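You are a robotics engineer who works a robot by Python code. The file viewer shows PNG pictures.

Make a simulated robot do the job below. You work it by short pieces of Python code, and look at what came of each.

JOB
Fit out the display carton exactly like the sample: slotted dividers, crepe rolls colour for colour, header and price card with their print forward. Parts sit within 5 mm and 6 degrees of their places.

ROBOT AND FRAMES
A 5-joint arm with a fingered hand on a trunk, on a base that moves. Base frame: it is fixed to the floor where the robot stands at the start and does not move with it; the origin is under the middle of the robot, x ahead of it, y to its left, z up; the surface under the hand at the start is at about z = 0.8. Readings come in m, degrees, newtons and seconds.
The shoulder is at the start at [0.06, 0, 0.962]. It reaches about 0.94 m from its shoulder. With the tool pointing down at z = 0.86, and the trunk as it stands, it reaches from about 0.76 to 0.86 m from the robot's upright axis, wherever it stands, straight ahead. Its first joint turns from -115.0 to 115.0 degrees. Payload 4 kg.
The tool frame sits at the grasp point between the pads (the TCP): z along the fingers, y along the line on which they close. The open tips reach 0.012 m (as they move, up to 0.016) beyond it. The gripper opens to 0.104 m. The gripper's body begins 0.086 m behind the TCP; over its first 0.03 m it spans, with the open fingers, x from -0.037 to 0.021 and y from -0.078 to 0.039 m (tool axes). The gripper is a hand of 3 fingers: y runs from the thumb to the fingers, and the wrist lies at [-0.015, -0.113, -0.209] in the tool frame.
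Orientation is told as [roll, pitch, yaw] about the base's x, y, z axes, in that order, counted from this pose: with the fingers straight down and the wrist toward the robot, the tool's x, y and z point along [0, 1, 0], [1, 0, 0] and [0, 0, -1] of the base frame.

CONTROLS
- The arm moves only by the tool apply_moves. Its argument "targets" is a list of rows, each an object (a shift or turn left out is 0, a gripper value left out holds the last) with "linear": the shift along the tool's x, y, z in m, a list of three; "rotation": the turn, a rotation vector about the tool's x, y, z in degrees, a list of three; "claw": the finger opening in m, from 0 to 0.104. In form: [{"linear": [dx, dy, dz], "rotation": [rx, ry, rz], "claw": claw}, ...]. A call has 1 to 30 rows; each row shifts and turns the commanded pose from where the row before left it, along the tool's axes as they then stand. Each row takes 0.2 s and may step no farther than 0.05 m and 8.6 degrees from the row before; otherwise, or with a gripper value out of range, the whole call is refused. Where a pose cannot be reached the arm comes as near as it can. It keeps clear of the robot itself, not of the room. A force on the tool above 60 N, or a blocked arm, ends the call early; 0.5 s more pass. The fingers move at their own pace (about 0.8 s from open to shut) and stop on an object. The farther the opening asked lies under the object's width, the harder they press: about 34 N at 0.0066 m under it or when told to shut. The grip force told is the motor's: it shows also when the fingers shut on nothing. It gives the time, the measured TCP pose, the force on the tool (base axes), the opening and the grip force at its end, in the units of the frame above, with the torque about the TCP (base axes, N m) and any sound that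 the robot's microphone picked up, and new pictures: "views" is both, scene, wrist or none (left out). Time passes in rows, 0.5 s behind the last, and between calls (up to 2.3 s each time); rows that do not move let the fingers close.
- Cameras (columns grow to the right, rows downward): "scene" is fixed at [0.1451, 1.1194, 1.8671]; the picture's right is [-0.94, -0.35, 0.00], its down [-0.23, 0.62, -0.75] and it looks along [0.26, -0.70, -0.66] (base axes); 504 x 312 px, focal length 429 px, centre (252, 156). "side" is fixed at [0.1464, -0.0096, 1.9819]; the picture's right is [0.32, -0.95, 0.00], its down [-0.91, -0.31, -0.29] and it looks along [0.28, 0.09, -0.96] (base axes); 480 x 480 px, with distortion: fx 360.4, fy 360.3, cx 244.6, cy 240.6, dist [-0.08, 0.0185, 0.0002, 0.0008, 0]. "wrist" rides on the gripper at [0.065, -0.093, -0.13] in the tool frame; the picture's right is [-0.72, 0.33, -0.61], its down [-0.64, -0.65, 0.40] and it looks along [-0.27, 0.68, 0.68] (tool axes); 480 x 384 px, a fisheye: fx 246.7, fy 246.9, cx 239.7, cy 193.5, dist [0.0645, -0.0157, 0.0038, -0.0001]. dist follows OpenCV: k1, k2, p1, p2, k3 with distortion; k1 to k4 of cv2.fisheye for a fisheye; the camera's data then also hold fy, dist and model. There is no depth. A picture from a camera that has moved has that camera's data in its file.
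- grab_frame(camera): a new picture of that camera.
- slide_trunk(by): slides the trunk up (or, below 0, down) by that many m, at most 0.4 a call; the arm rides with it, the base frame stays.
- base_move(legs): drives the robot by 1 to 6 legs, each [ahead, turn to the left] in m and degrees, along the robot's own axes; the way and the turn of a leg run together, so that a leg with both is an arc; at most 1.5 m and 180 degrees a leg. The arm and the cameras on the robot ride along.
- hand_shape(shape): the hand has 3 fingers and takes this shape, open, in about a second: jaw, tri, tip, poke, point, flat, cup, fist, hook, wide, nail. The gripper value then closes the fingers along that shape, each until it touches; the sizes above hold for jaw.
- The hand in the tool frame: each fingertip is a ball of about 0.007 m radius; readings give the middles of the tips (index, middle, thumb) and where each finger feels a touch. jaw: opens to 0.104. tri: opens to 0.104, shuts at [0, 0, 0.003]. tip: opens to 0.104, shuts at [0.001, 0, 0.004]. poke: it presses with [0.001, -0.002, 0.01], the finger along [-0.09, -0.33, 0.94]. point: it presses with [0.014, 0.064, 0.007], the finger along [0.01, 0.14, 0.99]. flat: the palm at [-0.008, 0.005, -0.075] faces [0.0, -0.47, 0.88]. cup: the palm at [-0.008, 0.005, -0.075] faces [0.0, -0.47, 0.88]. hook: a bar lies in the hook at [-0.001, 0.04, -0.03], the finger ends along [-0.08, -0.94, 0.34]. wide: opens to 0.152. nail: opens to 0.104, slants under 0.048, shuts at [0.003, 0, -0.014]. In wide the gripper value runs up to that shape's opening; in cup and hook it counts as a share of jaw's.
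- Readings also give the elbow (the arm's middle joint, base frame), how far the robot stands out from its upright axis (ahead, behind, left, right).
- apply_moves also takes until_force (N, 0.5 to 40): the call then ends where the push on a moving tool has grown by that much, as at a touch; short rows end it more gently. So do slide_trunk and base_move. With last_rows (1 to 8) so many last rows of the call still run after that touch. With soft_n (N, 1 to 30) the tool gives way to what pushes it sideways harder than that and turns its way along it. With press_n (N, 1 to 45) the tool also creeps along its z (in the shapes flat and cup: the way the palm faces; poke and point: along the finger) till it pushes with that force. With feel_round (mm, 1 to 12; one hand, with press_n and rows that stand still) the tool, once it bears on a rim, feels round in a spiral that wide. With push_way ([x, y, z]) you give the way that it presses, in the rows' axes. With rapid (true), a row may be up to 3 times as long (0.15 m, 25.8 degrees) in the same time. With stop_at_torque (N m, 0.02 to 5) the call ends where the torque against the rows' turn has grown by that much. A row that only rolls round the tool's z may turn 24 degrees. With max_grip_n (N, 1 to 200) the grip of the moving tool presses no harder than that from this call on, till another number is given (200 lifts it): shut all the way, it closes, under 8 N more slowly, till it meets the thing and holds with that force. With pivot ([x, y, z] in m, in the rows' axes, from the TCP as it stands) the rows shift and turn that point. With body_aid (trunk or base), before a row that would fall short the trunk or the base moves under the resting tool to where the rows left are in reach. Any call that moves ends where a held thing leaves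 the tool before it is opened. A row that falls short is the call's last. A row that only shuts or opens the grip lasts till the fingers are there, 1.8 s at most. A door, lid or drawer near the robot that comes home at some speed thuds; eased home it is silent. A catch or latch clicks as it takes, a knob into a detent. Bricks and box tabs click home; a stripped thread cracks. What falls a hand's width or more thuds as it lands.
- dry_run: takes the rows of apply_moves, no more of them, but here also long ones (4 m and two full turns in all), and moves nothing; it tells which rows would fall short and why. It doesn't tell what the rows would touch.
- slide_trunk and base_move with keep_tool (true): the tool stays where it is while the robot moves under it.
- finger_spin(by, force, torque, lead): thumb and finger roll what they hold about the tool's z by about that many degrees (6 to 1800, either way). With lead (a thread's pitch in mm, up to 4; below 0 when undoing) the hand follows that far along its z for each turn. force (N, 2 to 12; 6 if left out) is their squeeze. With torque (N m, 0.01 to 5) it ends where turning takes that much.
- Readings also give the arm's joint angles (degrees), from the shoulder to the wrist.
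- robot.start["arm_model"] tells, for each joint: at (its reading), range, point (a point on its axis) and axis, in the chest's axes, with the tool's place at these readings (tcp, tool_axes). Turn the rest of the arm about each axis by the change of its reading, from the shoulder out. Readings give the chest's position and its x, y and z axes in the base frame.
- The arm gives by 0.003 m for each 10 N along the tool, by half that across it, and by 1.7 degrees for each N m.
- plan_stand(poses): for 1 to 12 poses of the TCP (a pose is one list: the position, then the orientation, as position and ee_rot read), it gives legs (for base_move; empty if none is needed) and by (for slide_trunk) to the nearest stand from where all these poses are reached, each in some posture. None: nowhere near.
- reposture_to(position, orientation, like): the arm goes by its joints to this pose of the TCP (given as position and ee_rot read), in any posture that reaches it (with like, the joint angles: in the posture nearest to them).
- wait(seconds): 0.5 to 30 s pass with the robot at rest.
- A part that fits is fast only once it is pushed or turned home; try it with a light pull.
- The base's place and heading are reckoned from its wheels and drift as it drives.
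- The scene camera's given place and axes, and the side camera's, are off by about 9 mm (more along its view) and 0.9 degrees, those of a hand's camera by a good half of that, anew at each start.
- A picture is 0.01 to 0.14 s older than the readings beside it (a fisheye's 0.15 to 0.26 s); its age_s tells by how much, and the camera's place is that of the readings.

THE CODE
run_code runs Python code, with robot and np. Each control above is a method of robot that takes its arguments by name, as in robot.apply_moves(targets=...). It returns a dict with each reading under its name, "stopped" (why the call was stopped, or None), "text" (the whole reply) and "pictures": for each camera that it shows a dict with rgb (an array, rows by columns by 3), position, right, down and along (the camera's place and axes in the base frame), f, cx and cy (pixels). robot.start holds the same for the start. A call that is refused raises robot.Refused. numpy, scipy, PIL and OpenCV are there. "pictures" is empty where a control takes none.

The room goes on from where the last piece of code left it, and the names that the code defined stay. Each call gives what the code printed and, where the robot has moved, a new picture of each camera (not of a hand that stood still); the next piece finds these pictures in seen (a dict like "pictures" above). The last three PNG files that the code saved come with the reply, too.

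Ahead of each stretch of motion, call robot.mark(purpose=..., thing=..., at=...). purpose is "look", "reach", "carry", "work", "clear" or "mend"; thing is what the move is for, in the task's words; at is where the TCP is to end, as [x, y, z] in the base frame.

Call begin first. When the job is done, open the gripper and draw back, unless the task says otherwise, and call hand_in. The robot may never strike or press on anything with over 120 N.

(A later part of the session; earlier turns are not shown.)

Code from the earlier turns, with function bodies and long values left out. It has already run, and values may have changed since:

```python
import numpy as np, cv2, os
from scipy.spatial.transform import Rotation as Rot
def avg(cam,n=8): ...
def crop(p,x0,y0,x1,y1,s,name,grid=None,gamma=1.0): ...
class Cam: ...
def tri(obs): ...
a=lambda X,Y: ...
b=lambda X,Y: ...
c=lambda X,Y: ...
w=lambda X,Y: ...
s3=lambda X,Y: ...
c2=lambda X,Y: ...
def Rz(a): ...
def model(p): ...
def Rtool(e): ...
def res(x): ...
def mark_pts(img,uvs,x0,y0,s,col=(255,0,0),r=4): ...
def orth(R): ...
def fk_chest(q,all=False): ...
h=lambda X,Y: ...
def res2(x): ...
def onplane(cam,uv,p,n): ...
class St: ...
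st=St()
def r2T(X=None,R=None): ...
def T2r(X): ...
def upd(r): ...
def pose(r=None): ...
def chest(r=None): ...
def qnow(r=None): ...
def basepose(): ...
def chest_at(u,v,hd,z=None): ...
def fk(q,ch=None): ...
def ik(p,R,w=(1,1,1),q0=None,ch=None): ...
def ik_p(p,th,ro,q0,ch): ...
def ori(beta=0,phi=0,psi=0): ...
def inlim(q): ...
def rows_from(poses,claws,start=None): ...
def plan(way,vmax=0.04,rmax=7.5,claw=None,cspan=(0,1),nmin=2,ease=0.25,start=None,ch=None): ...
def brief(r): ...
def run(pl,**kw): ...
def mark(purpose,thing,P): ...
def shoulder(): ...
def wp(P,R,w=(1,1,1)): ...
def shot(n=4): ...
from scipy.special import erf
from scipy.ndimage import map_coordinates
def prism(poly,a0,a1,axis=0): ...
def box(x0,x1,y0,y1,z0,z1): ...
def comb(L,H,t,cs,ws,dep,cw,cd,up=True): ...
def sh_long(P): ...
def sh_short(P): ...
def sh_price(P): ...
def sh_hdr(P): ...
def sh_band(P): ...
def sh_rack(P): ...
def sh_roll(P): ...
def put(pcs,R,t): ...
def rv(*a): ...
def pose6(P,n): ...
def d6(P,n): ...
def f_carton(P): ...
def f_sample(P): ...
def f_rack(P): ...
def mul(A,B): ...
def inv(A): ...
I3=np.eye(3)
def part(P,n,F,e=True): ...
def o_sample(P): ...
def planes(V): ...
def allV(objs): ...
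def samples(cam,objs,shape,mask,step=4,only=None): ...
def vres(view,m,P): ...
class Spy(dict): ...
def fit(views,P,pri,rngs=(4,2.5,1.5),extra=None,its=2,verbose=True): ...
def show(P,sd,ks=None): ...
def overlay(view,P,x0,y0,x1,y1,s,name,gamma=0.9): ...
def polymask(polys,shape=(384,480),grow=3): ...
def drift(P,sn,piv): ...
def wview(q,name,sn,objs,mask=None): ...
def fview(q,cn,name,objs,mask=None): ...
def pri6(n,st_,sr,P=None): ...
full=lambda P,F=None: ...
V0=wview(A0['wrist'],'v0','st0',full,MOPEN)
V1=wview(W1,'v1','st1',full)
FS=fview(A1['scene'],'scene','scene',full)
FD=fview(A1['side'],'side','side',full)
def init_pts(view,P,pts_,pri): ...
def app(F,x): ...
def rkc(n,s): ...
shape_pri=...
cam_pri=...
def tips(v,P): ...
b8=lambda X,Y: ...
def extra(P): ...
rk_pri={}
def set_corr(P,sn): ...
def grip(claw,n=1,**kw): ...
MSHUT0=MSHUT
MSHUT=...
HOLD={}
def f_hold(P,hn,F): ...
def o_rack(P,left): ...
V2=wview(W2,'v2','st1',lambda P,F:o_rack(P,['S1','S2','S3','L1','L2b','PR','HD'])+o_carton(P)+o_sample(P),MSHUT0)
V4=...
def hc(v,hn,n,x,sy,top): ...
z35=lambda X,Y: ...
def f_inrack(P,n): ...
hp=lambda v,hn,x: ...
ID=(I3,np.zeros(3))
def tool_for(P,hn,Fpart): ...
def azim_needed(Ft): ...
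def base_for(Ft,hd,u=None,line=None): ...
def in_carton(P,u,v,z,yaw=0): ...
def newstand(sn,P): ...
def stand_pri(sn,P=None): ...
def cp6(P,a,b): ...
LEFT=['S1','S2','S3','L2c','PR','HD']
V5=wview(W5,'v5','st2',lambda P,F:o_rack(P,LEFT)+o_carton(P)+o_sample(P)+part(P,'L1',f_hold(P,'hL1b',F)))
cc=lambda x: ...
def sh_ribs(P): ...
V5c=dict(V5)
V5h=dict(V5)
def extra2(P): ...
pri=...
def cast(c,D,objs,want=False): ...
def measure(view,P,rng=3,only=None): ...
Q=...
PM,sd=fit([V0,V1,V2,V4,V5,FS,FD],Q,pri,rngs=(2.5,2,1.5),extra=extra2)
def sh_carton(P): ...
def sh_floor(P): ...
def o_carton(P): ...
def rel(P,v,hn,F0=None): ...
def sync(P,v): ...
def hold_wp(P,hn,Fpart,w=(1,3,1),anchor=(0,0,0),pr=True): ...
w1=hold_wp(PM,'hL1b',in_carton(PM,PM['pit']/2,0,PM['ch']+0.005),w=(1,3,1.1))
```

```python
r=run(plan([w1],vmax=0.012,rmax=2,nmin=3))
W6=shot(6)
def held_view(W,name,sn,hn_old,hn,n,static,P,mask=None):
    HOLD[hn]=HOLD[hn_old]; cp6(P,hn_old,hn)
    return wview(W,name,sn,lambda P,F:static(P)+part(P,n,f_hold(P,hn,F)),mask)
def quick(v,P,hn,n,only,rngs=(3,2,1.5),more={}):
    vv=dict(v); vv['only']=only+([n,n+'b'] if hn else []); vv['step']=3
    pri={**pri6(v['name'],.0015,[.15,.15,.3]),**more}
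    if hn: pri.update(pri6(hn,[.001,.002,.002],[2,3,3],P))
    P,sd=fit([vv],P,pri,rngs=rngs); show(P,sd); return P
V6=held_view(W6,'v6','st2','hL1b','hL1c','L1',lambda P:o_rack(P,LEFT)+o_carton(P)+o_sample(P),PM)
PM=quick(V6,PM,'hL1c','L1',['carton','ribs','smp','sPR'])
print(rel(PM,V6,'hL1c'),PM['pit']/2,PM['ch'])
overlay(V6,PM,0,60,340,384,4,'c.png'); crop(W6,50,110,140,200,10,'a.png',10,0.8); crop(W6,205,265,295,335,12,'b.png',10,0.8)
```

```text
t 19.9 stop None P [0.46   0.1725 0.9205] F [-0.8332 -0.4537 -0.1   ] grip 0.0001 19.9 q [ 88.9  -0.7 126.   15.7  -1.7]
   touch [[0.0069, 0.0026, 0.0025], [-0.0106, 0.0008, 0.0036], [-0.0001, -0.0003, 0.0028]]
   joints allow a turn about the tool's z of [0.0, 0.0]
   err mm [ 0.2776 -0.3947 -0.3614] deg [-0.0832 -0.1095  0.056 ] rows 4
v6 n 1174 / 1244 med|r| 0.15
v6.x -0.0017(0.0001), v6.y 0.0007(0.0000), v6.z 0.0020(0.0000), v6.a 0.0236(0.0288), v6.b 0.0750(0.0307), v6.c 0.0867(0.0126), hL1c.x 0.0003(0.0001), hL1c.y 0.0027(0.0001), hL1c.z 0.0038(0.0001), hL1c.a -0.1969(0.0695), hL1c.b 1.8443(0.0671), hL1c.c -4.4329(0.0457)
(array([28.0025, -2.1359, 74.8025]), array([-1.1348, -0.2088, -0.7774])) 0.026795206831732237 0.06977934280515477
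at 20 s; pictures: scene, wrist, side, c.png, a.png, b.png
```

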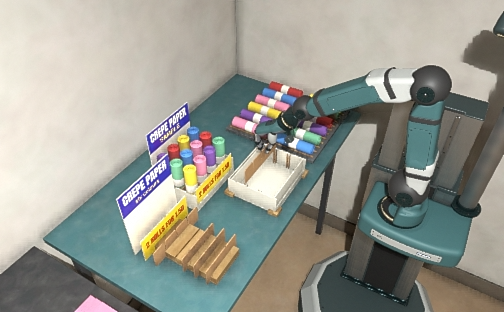

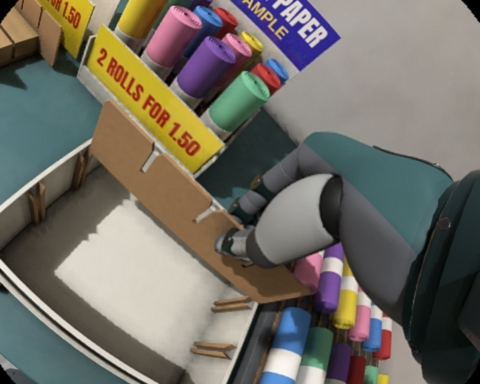

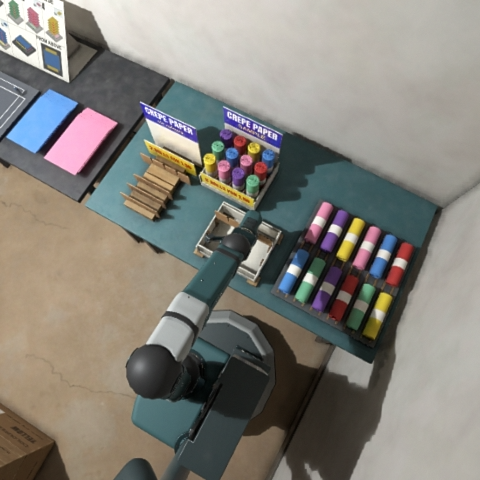

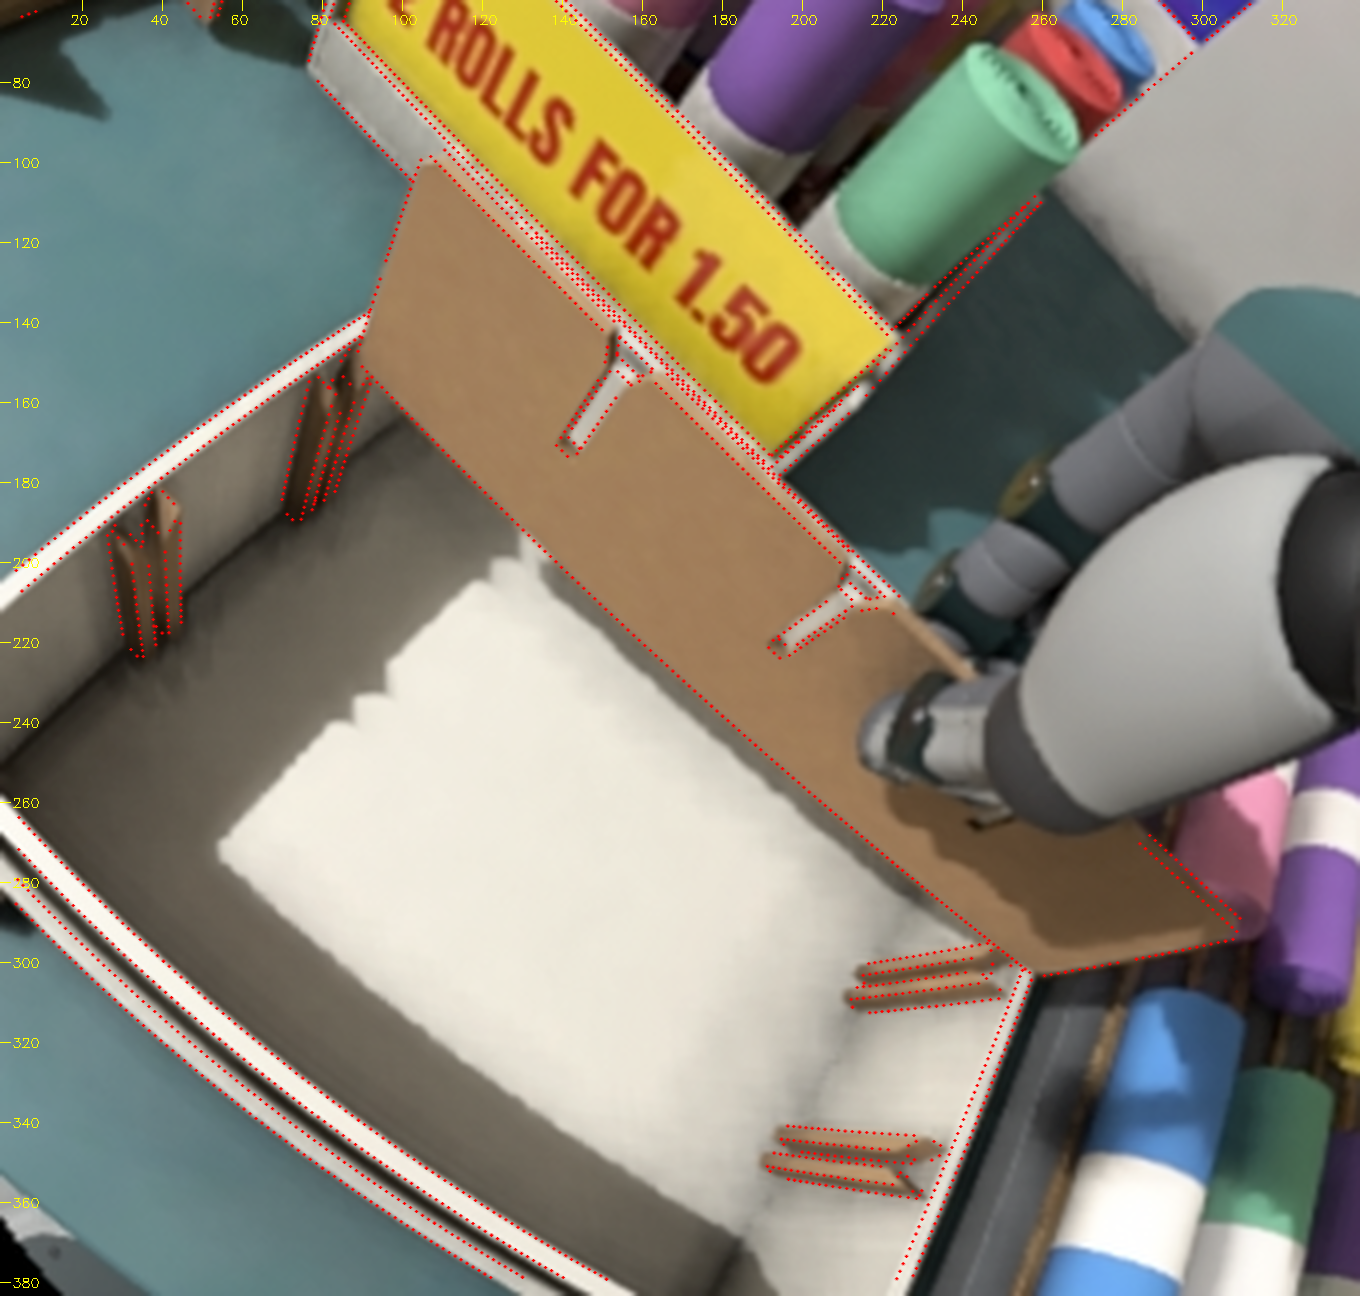

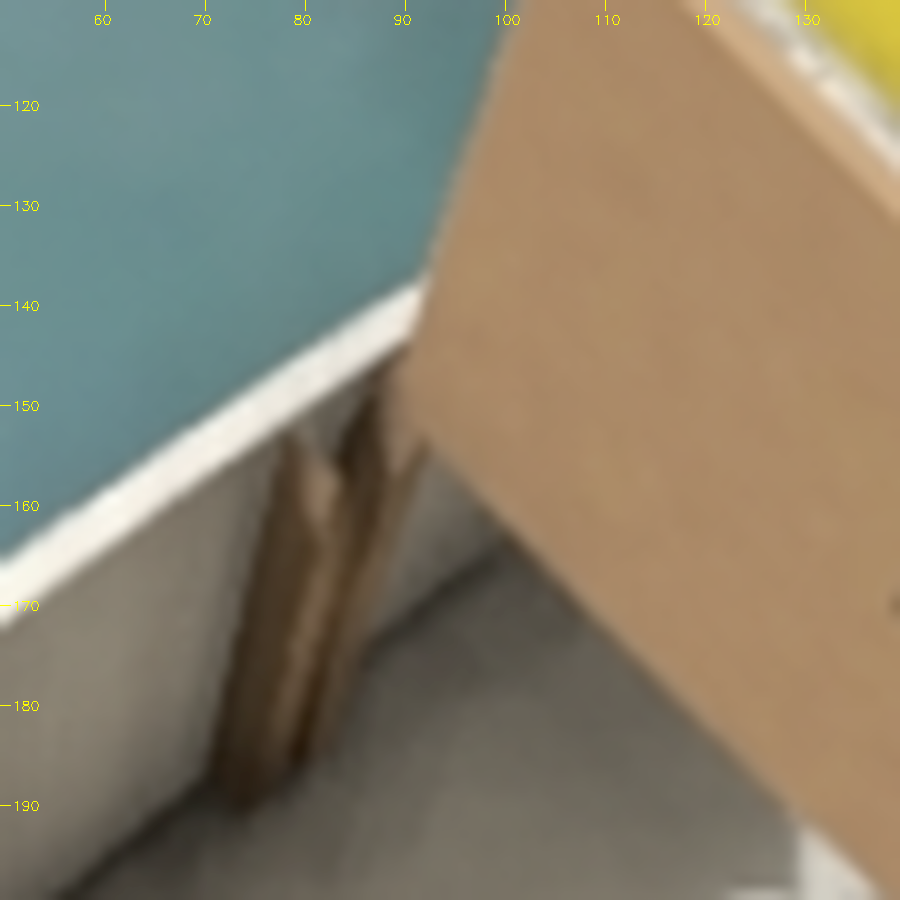

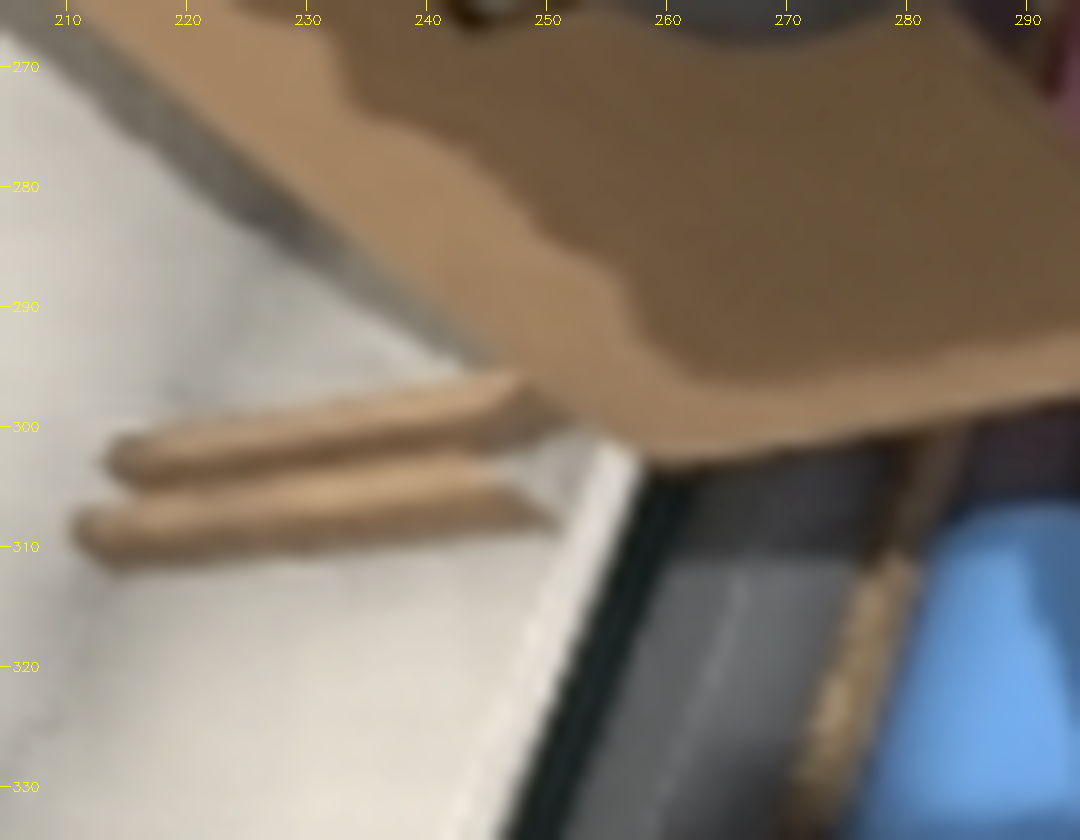

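```python
sync(PM,V6)
W_=(1,3,1.1)
way=[hold_wp(PM,'hL1c',in_carton(PM,PM['pit']/2,0,z),w=W_) for z in(PM['ch']+0.0025,PM['ch']-0.01,PM['fl']+0.012)]
r=run(plan(way,vmax=0.005,rmax=2,ease=0.1),until_force=4)
W7=shot(6)
V7=held_view(W7,'v7','st2','hL1c','hL1d','L1',lambda P:o_rack(P,LEFT)+o_carton(P)+o_sample(P),PM)
PM=quick(V7,PM,'hL1d','L1',['carton','ribs','smp','sPR'])
print(rel(PM,V7,'hL1d'))
overlay(V7,PM,0,60,340,384,4,'c.png');
```

```text
wp [0.4599 0.173  0.9181] turn err [-1.0945 -0.0053 -0.6625] q [ 88.7828  -0.9025 126.5552  15.5535  -1.5444] 
  wp [0.4599 0.173  0.9056] turn err [-1.0945 -0.0053 -0.6625] q [ 88.7828   0.2789 127.5737  13.3536  -1.5444] 
  wp [0.4599 0.173  0.8623] turn err [-1.0945 -0.0053 -0.6625] q [ 88.7828   5.0299 130.5249   5.6514  -1.5444] 
t 23.1 stop None P [0.4604 0.1729 0.8627] F [-0.3129  0.0457  0.    ] grip 0.0001 20.0 q [ 88.6   5.4 130.1   5.6  -1.5]
   touch [[0.0067, 0.0026, 0.003], [-0.0102, 0.0009, 0.0046], [0.0, -0.0009, 0.0026]]
   joints allow a turn about the tool's z of [0.0, 0.0]
   err mm [ 0.4827 -0.0482  0.4408] deg [ 0.0752 -0.1185  0.0782] rows 14
v7 n 1271 / 1382 med|r| 0.16
v7.x -0.0011(0.0000), v7.y -0.0001(0.0000), v7.z 0.0027(0.0000), v7.a 0.1910(0.0225), v7.b 0.1724(0.0267), v7.c 0.0052(0.0126), hL1d.x 0.0003(0.0002), hL1d.y 0.0027(0.0001), hL1d.z 0.0037(0.0002), hL1d.a -0.8016(0.1430), hL1d.b 2.4999(0.0802), hL1d.c -4.6288(0.1131)
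(array([25.8434,  0.2078, 15.9148]), array([-1.4835,  0.7125, -0.7955]))
at 23 s; pictures: scene, wrist, side, c.png
```

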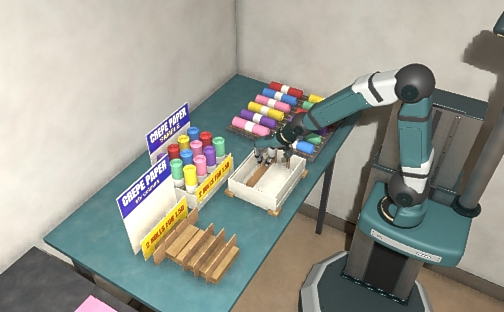

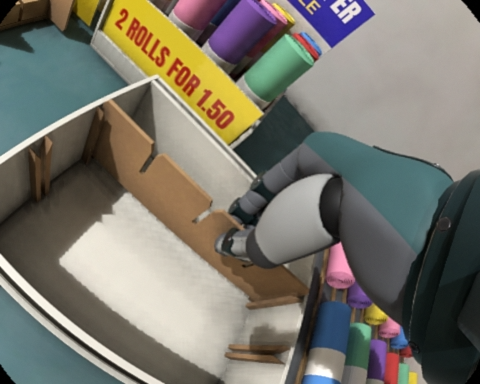

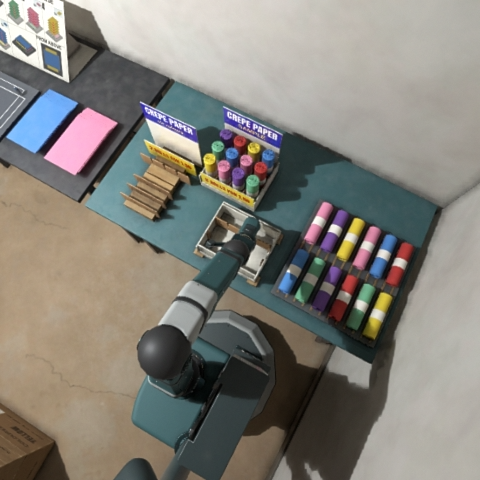

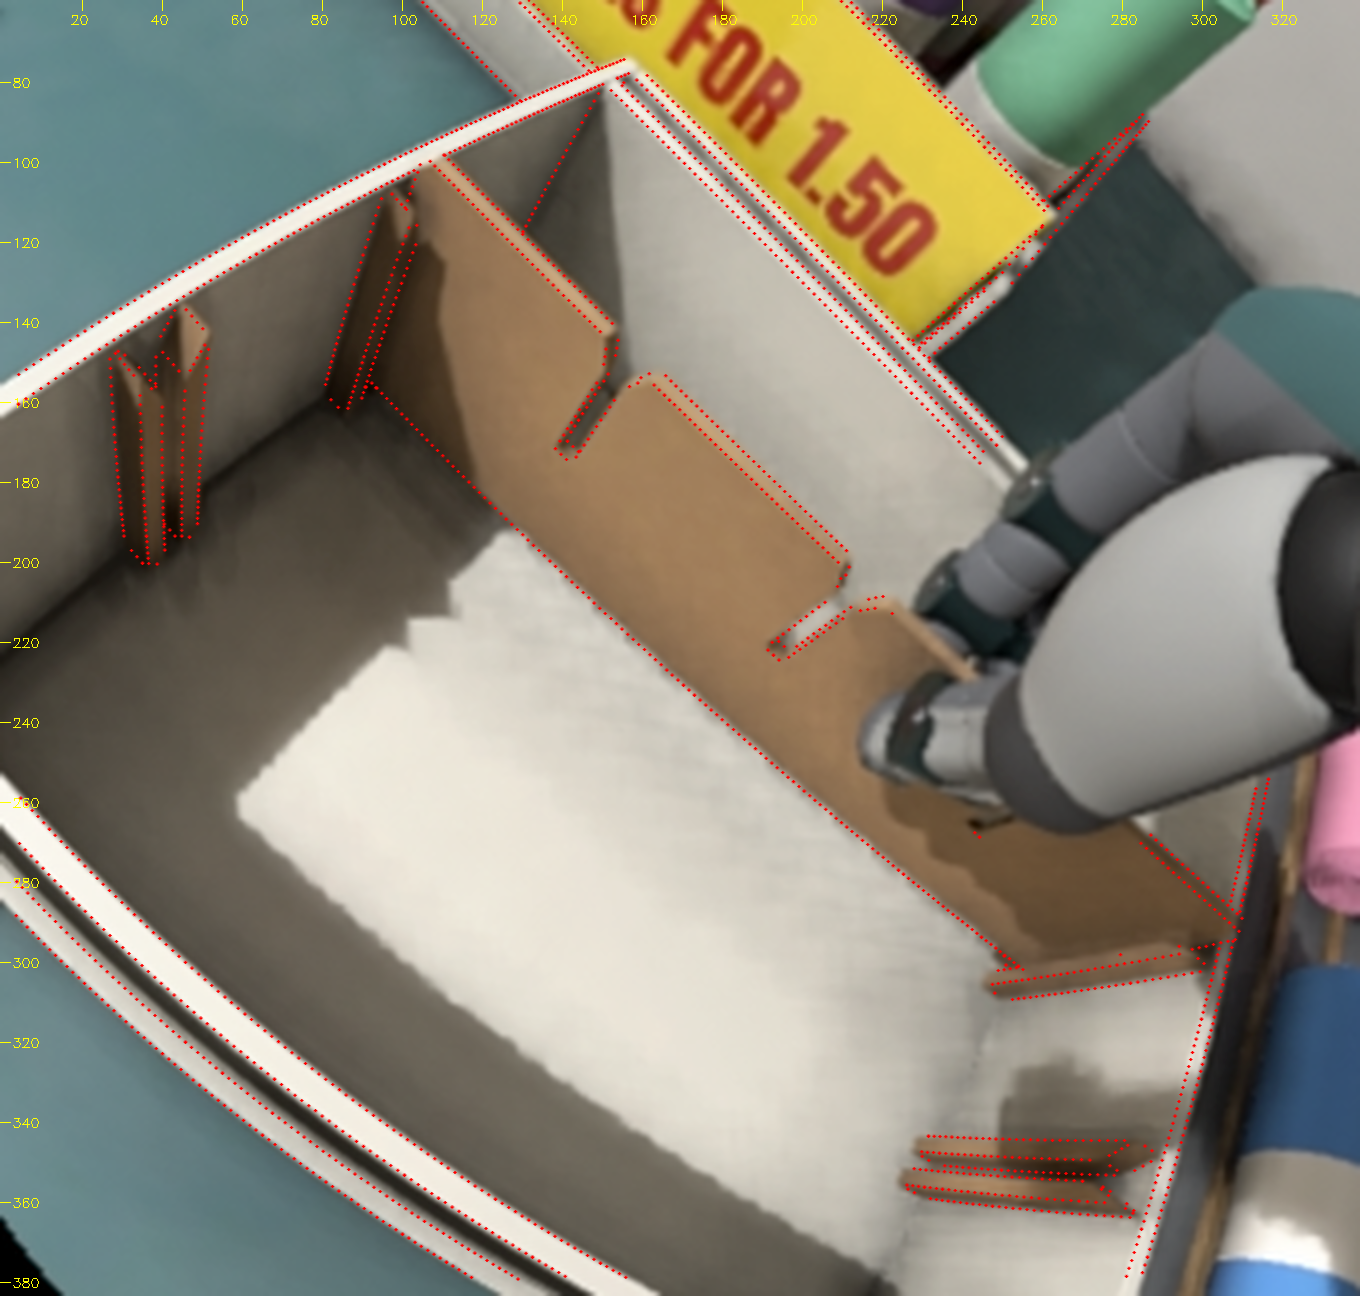

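```python
def down(dz,until=2.5,step=0.003,shift=(0,0)):
    P_,R_=pose(); n=max(2,int(np.ceil(abs(dz)/step))); sh=np.r_[shift,0]
    poses=[(P_+sh*min(1,(i+1)/2)+np.array([0,0,-dz*(i+1)/n]),R_) for i in range(n)]
    r=run((poses,[None]*n,None),until_force=until); print('   went',(pose()[0]-P_)*1e3); return r
sync(PM,V7)
r=down(0.0135,shift=(0.0005,0))
```

```text
t 24.8 stop stopped in row 5: the force on the tool changed by as much as was asked; the commanded pose now lies on the row's line, as far along as the tool got P [0.4611 0.1751 0.8503] F [1.0125 0.5873 0.4   ] grip 0.0001 20.0 q [ 88.6   6.7 130.8   3.6  -1.4]
   touch [[0.0063, 0.002, 0.0029], [-0.0096, 0.0012, 0.004], [0.0004, -0.0023, 0.0033]]
   joints allow a turn about the tool's z of [0.0, 0.0]
   stopped in row 5 the force on the tool changed by as much as was asked; the commanded pose now lies on the row's line, as far along as the tool got
   err mm [0.9835 1.6277 1.8   ] deg [0. 0. 0.] rows 5
   went [  1.4835   1.6277 -11.7   ]
at 25 s; pictures: scene, wrist, side
```

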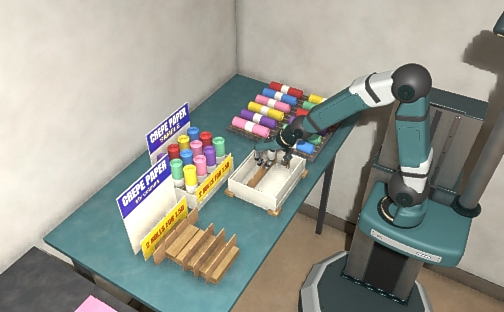

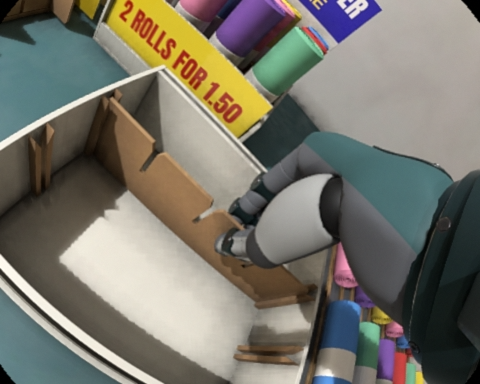

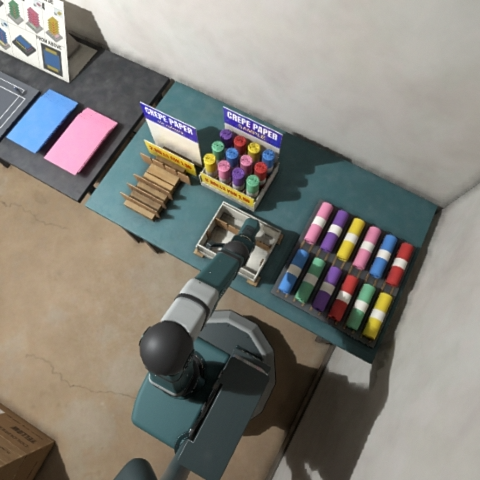

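```python
W8=shot(6)
V8=held_view(W8,'v8','st2','hL1d','hL1e','L1',lambda P:o_rack(P,LEFT)+o_carton(P)+o_sample(P),PM); cp6(PM,'v7','v8')
PM=quick(V8,PM,'hL1e','L1',['carton','ribs','smp','sPR'])
print(rel(PM,V8,'hL1e'))
overlay(V8,PM,0,60,340,384,4,'c.png');
```

```text
v8 n 1299 / 1410 med|r| 0.17
v8.x -0.0020(0.0000), v8.y -0.0013(0.0000), v8.z 0.0031(0.0000), v8.a 0.1263(0.0213), v8.b 0.2304(0.0257), v8.c -0.0388(0.0131), hL1e.x 0.0005(0.0002), hL1e.y 0.0025(0.0001), hL1e.z 0.0036(0.0003), hL1e.a 0.7567(0.2024), hL1e.b 2.2787(0.0860), hL1e.c -4.1508(0.1666)
(array([26.3972,  2.1621,  4.3004]), array([ 0.1341,  0.4867, -0.2456]))
at 25 s; pictures: c.png
```

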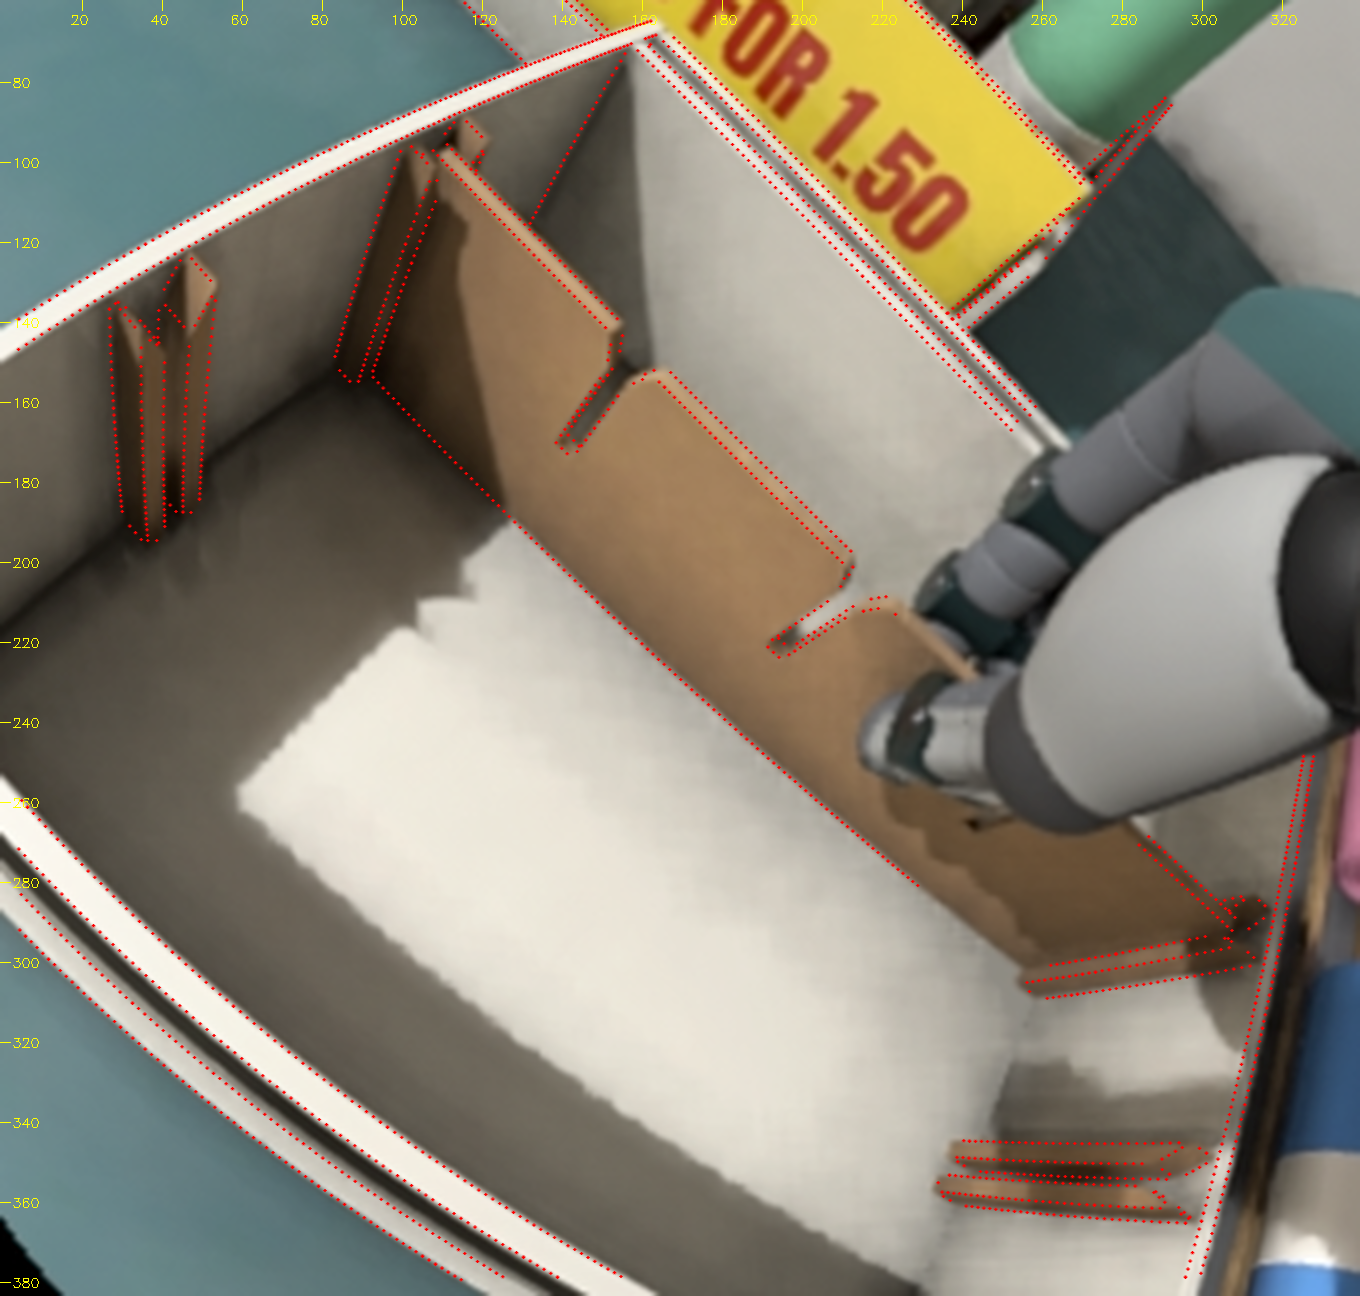

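```python
sync(PM,V8)
def nudge(d,n=2,claw=None,**kw):
    P_,R_=pose(); d=np.array(d,float)
    return run(([(P_+d*(i+1)/n,R_) for i in range(n)],[None]*n,None),**kw)
r=nudge([0,-0.002,0.0002],1)
mark('clear','long slotted divider',[0.50,0.173,0.925])
r=grip(0.012)
P_,R_=pose()
r=run(plan([wp(P_+[0,0,0.03],R_),wp([0.50,0.173,0.925],ori(2,0,6),(3,3,1))],vmax=0.025))
W9=shot(6)
def f_inc(P,n):
    base={'Lf':(I3,np.array([P['pit']/2,0,P['fl']])),'Ln':(I3,np.array([-P['pit']/2,0,P['fl']])),
          'Sl':(Rz(-90),np.array([0,P['pit'],P['fl']])),'Sm':(Rz(-90),np.array([0,0,P['fl']])),'Sr':(Rz(-90),np.array([0,-P['pit'],P['fl']])),
          'HD':(I3,np.array([P['iu']/2+P['wt']+P['gap']/2,0,P['fl']])),'PR':(I3,np.array([-P['iu']/2-P['wt']-P['gapf']/2,0,P['fl']]))}[n[:2]]
    return mul(mul(f_carton(P),base),pose6(P,'in'+n))
def o_in(P,ns):
    o=[]
    for n in ns: o+=part(P,n[:2],f_inc(P,n))
    return o
MEMPTY=cv2.max(MSHUT,MSHUT0)
V9=wview(W9,'v9','st2',lambda P,F:o_rack(P,LEFT)+o_carton(P)+o_sample(P)+o_in(P,['Lf']),MEMPTY); cp6(PM,'v8','v9')
PM=quick(V9,PM,None,None,['carton','ribs','smp','sPR','Lf'],more=pri6('inLf',[.0005,.003,0],[0,0.7,0.3]))
overlay(V9,PM,0,60,340,384,4,'c.png');
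```

```text
t 25.3 stop None P [0.4597 0.1723 0.8512] F [ 0.2953  0.0528 -1.    ] grip 0.0001 19.6 q [ 88.7   6.7 130.7   3.8  -1.5]
   touch [[0.0061, 0.0018, 0.0026], [-0.0095, 0.0013, 0.0038], [-0.0002, -0.0023, 0.0026]]
   joints allow a turn about the tool's z of [0.0, 0.0]
   err mm [-0.2387  0.1472  1.1   ] deg [ 0.0067 -0.0998 -0.1   ] rows 1
t 26.4 stop None P [0.4598 0.1721 0.8514] F [-0.1793 -0.1336 -0.5   ] grip 0.0137 0.0 q [ 88.7   6.7 130.7   3.7  -1.5]
   mean force [0.33, 0.15, 0.07]
   joints allow a turn about the tool's z of [0.0, 0.0]
   tips [[0.0054, 0.0131, 0.0043], [-0.0102, 0.0129, 0.0042], [-0.0002, -0.0146, 0.0027]]
t 27.9 stop None P [0.5014 0.1711 0.9251] F [-0.6363 -0.4185  0.    ] grip 0.0136 0.1 q [ 89.1   4.1 120.9  12.6  -0.1]
   joints allow a turn about the tool's z of [0.0, 0.0]
   err mm [ 1.3537 -1.884   0.0603] deg [-0.1576  0.5941  0.1126] rows 5
v9 n 1003 / 1084 med|r| 0.17
v9.x -0.0000(0.0001), v9.y -0.0013(0.0001), v9.z 0.0031(0.0001), v9.a -0.1101(0.0419), v9.b 0.0617(0.0298), v9.c -0.0415(0.0147), inLf.x 0.0005(0.0001), inLf.y 0.0011(0.0001), inLf.b -0.0526(0.0738), inLf.c 0.0030(0.0315)
at 28 s; pictures: scene, wrist, side, c.png
```

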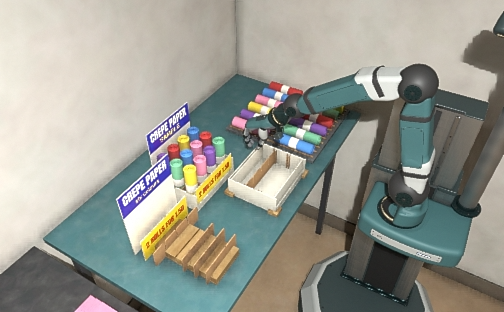

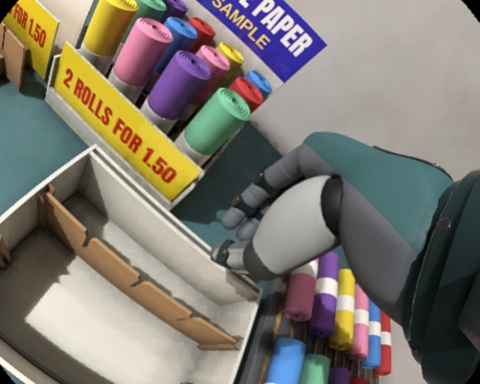

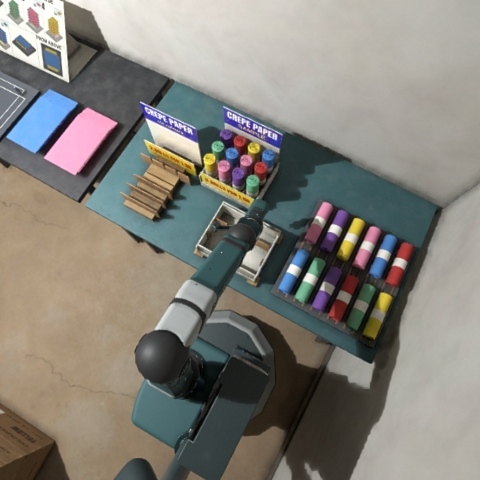

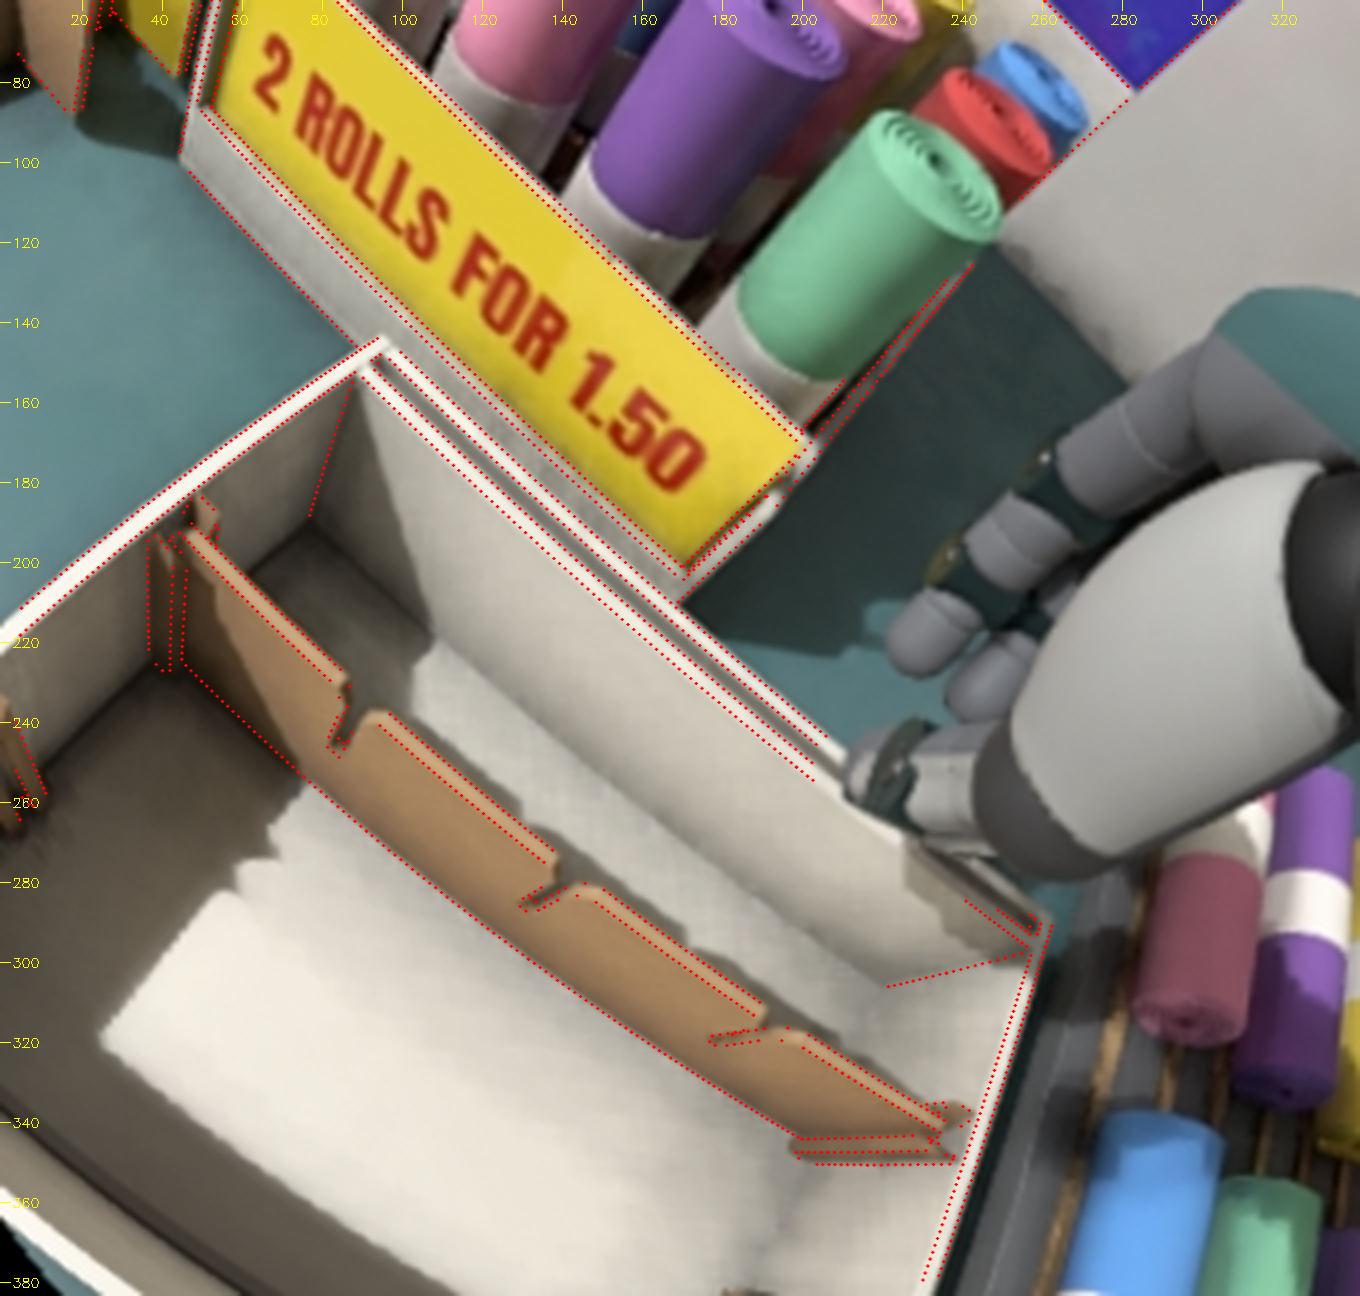

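```python
sync(PM,V9)
F=f_inrack(PM,'L2'); G=app(F,[0,-0.0235,PM['dh']-0.006])
Ft=(ori(0,0,12),G); bp=basepose(); B,s,az=base_for(Ft,bp[2],line=bp[:2]); print(bp,B,s,az,G)
mark('reach','second long slotted divider',G)
r=upd(robot.base_move(legs=[[float(s),0]])); brief(r); print(basepose())
newstand('st3',PM)
W10=shot(6)
V10=wview(W10,'v10','st3',lambda P,F:o_rack(P,LEFT)+o_carton(P)+o_sample(P)+o_in(P,['Lf']),MEMPTY)
def gridinit(v,P,names,spans,only=None,rounds=1):
    """coarse search: maximise picture gradient along the model's edges"""
    g=cv2.GaussianBlur(v['img'],(0,0),1.3); gx=cv2.Sobel(g,cv2.CV_32F,1,0)/8; gy=cv2.Sobel(g,cv2.CV_32F,0,1)/8
    objs=v['objs'](P); i,j,f,uv,nr,own=samples(v['cam'](P),objs,v['img'].shape,v.get('mask'),6,only)
    import itertools; best=[]
    for d in itertools.product(*spans):
        Q=dict(P)
        for k,x in zip(names,d): Q[k]=P.get(k,0)+x
        V=allV(v['objs'](Q)) if not all(k.startswith(v['sn']+'.') for k in names) else allV(objs)
        X=V[i]+(V[j]-V[i])*f[:,None]; p=v['cam'](Q).proj(X); x=np.clip(p[:,0].astype(int),0,479); y=np.clip(p[:,1].astype(int),0,383)
        sc=np.sqrt(np.linalg.norm(gx[y,x]*nr[:,:1]+gy[y,x]*nr[:,1:],axis=1)).mean(); best.append((sc,d))
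    best.sort(key=lambda b:-b[0]); print('grid',[(round(float(s),2),np.round(d,4)) for s,d in best[:3]],'median',round(float(best[len(best)//2][0]),2))
    Q=dict(P)
    for k,x in zip(names,best[0][1]): Q[k]=P.get(k,0)+float(x)
    return Q
def locate(v,P,only,span=0.024,yaw=2.0):
    sn=v['sn']; Q=dict(P)
    # search in the shift and turn about the hand, then move it into the stand's drift
    g=cv2.GaussianBlur(v['img'],(0,0),1.5); gx=cv2.Sobel(g,cv2.CV_32F,1,0)/8; gy=cv2.Sobel(g,cv2.CV_32F,0,1)/8
    objs=v['objs'](P); cam=v['cam'](P); i,j,f,uv,nr,own=samples(cam,objs,v['img'].shape,v.get('mask'),7,only)
    V=allV(objs); X=V[i]+(V[j]-V[i])*f[:,None]; c0=v['tool'](P)[1]; res_=[]
    for a_ in np.arange(-yaw,yaw+.01,0.5):
        Xa=(X-c0)@Rz(-a_).T+c0
        for dx in np.arange(-span,span+1e-6,0.0015):
            dy=np.arange(-span,span+1e-6,0.0015); D=np.c_[np.full(len(dy),dx),dy,np.zeros(len(dy))]
            p=cam.proj((Xa[None]-D[:,None]).reshape(-1,3)).reshape(len(dy),-1,2); x=np.clip(p[...,0].astype(int),0,479); y=np.clip(p[...,1].astype(int),0,383)
            sc=np.sqrt(np.linalg.norm(gx[y,x]*nr[:,:1]+gy[y,x]*nr[:,1:],axis=2)).mean(1); res_+=[(s_,dx,d_,a_) for s_,d_ in zip(sc,dy)]
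    res_.sort(reverse=True); print('search',np.round(res_[:3],4).tolist(),'median',round(float(res_[len(res_)//2][0]),2))
    s_,dx,dy,a_=res_[0]; Q[sn+'.c']=P[sn+'.c']+a_; d=c0+[dx,dy,0]-v['tool'](Q)[1]; Q[sn+'.x']+=d[0]; Q[sn+'.y']+=d[1]
    vv=dict(v); vv['only']=only
    Q,sd=fit([vv],Q,{**stand_pri(sn,Q),**pri6(v['name'],[0,0,.002],[.15,.15,0])},rngs=(3,2,1.5)); show(Q,sd); return Q
PM=locate(V10,PM,['rack','S1','S2','S3','L2','PR','HD','HDb','carton','smp','sPR'])
overlay(V10,PM,0,60,400,384,3.4,'c.png');
```

```text
[-0.001   0.0797 91.3588] [-0.0101  0.4618] 0.38217196369446227 -0.004507050194643449 [0.5449 0.5368 0.8565]
t 30.5 stop None P [0.4911 0.5546 0.923 ] F [ 0.0352 -0.1969 -0.2   ] grip 0.0136 0.0 q [ 89.1   4.1 120.9  12.5  -0.1]
[-0.0124  0.4568 91.6125]
search [[4.3791, 0.006, 0.0, 0.0], [4.2919, 0.006, 0.0, 0.5], [4.2856, 0.006, 0.0015, 0.0]] median 2.42
v10 n 1036 / 1072 med|r| 0.1
st3.x 0.0183(0.0000), st3.y 0.0048(0.0001), st3.c -1.9935(0.0128), v10.z -0.0020(0.0000), v10.a -0.0723(0.0222), v10.b 0.0284(0.0181)
at 30 s; pictures: scene, wrist, side, c.png
```

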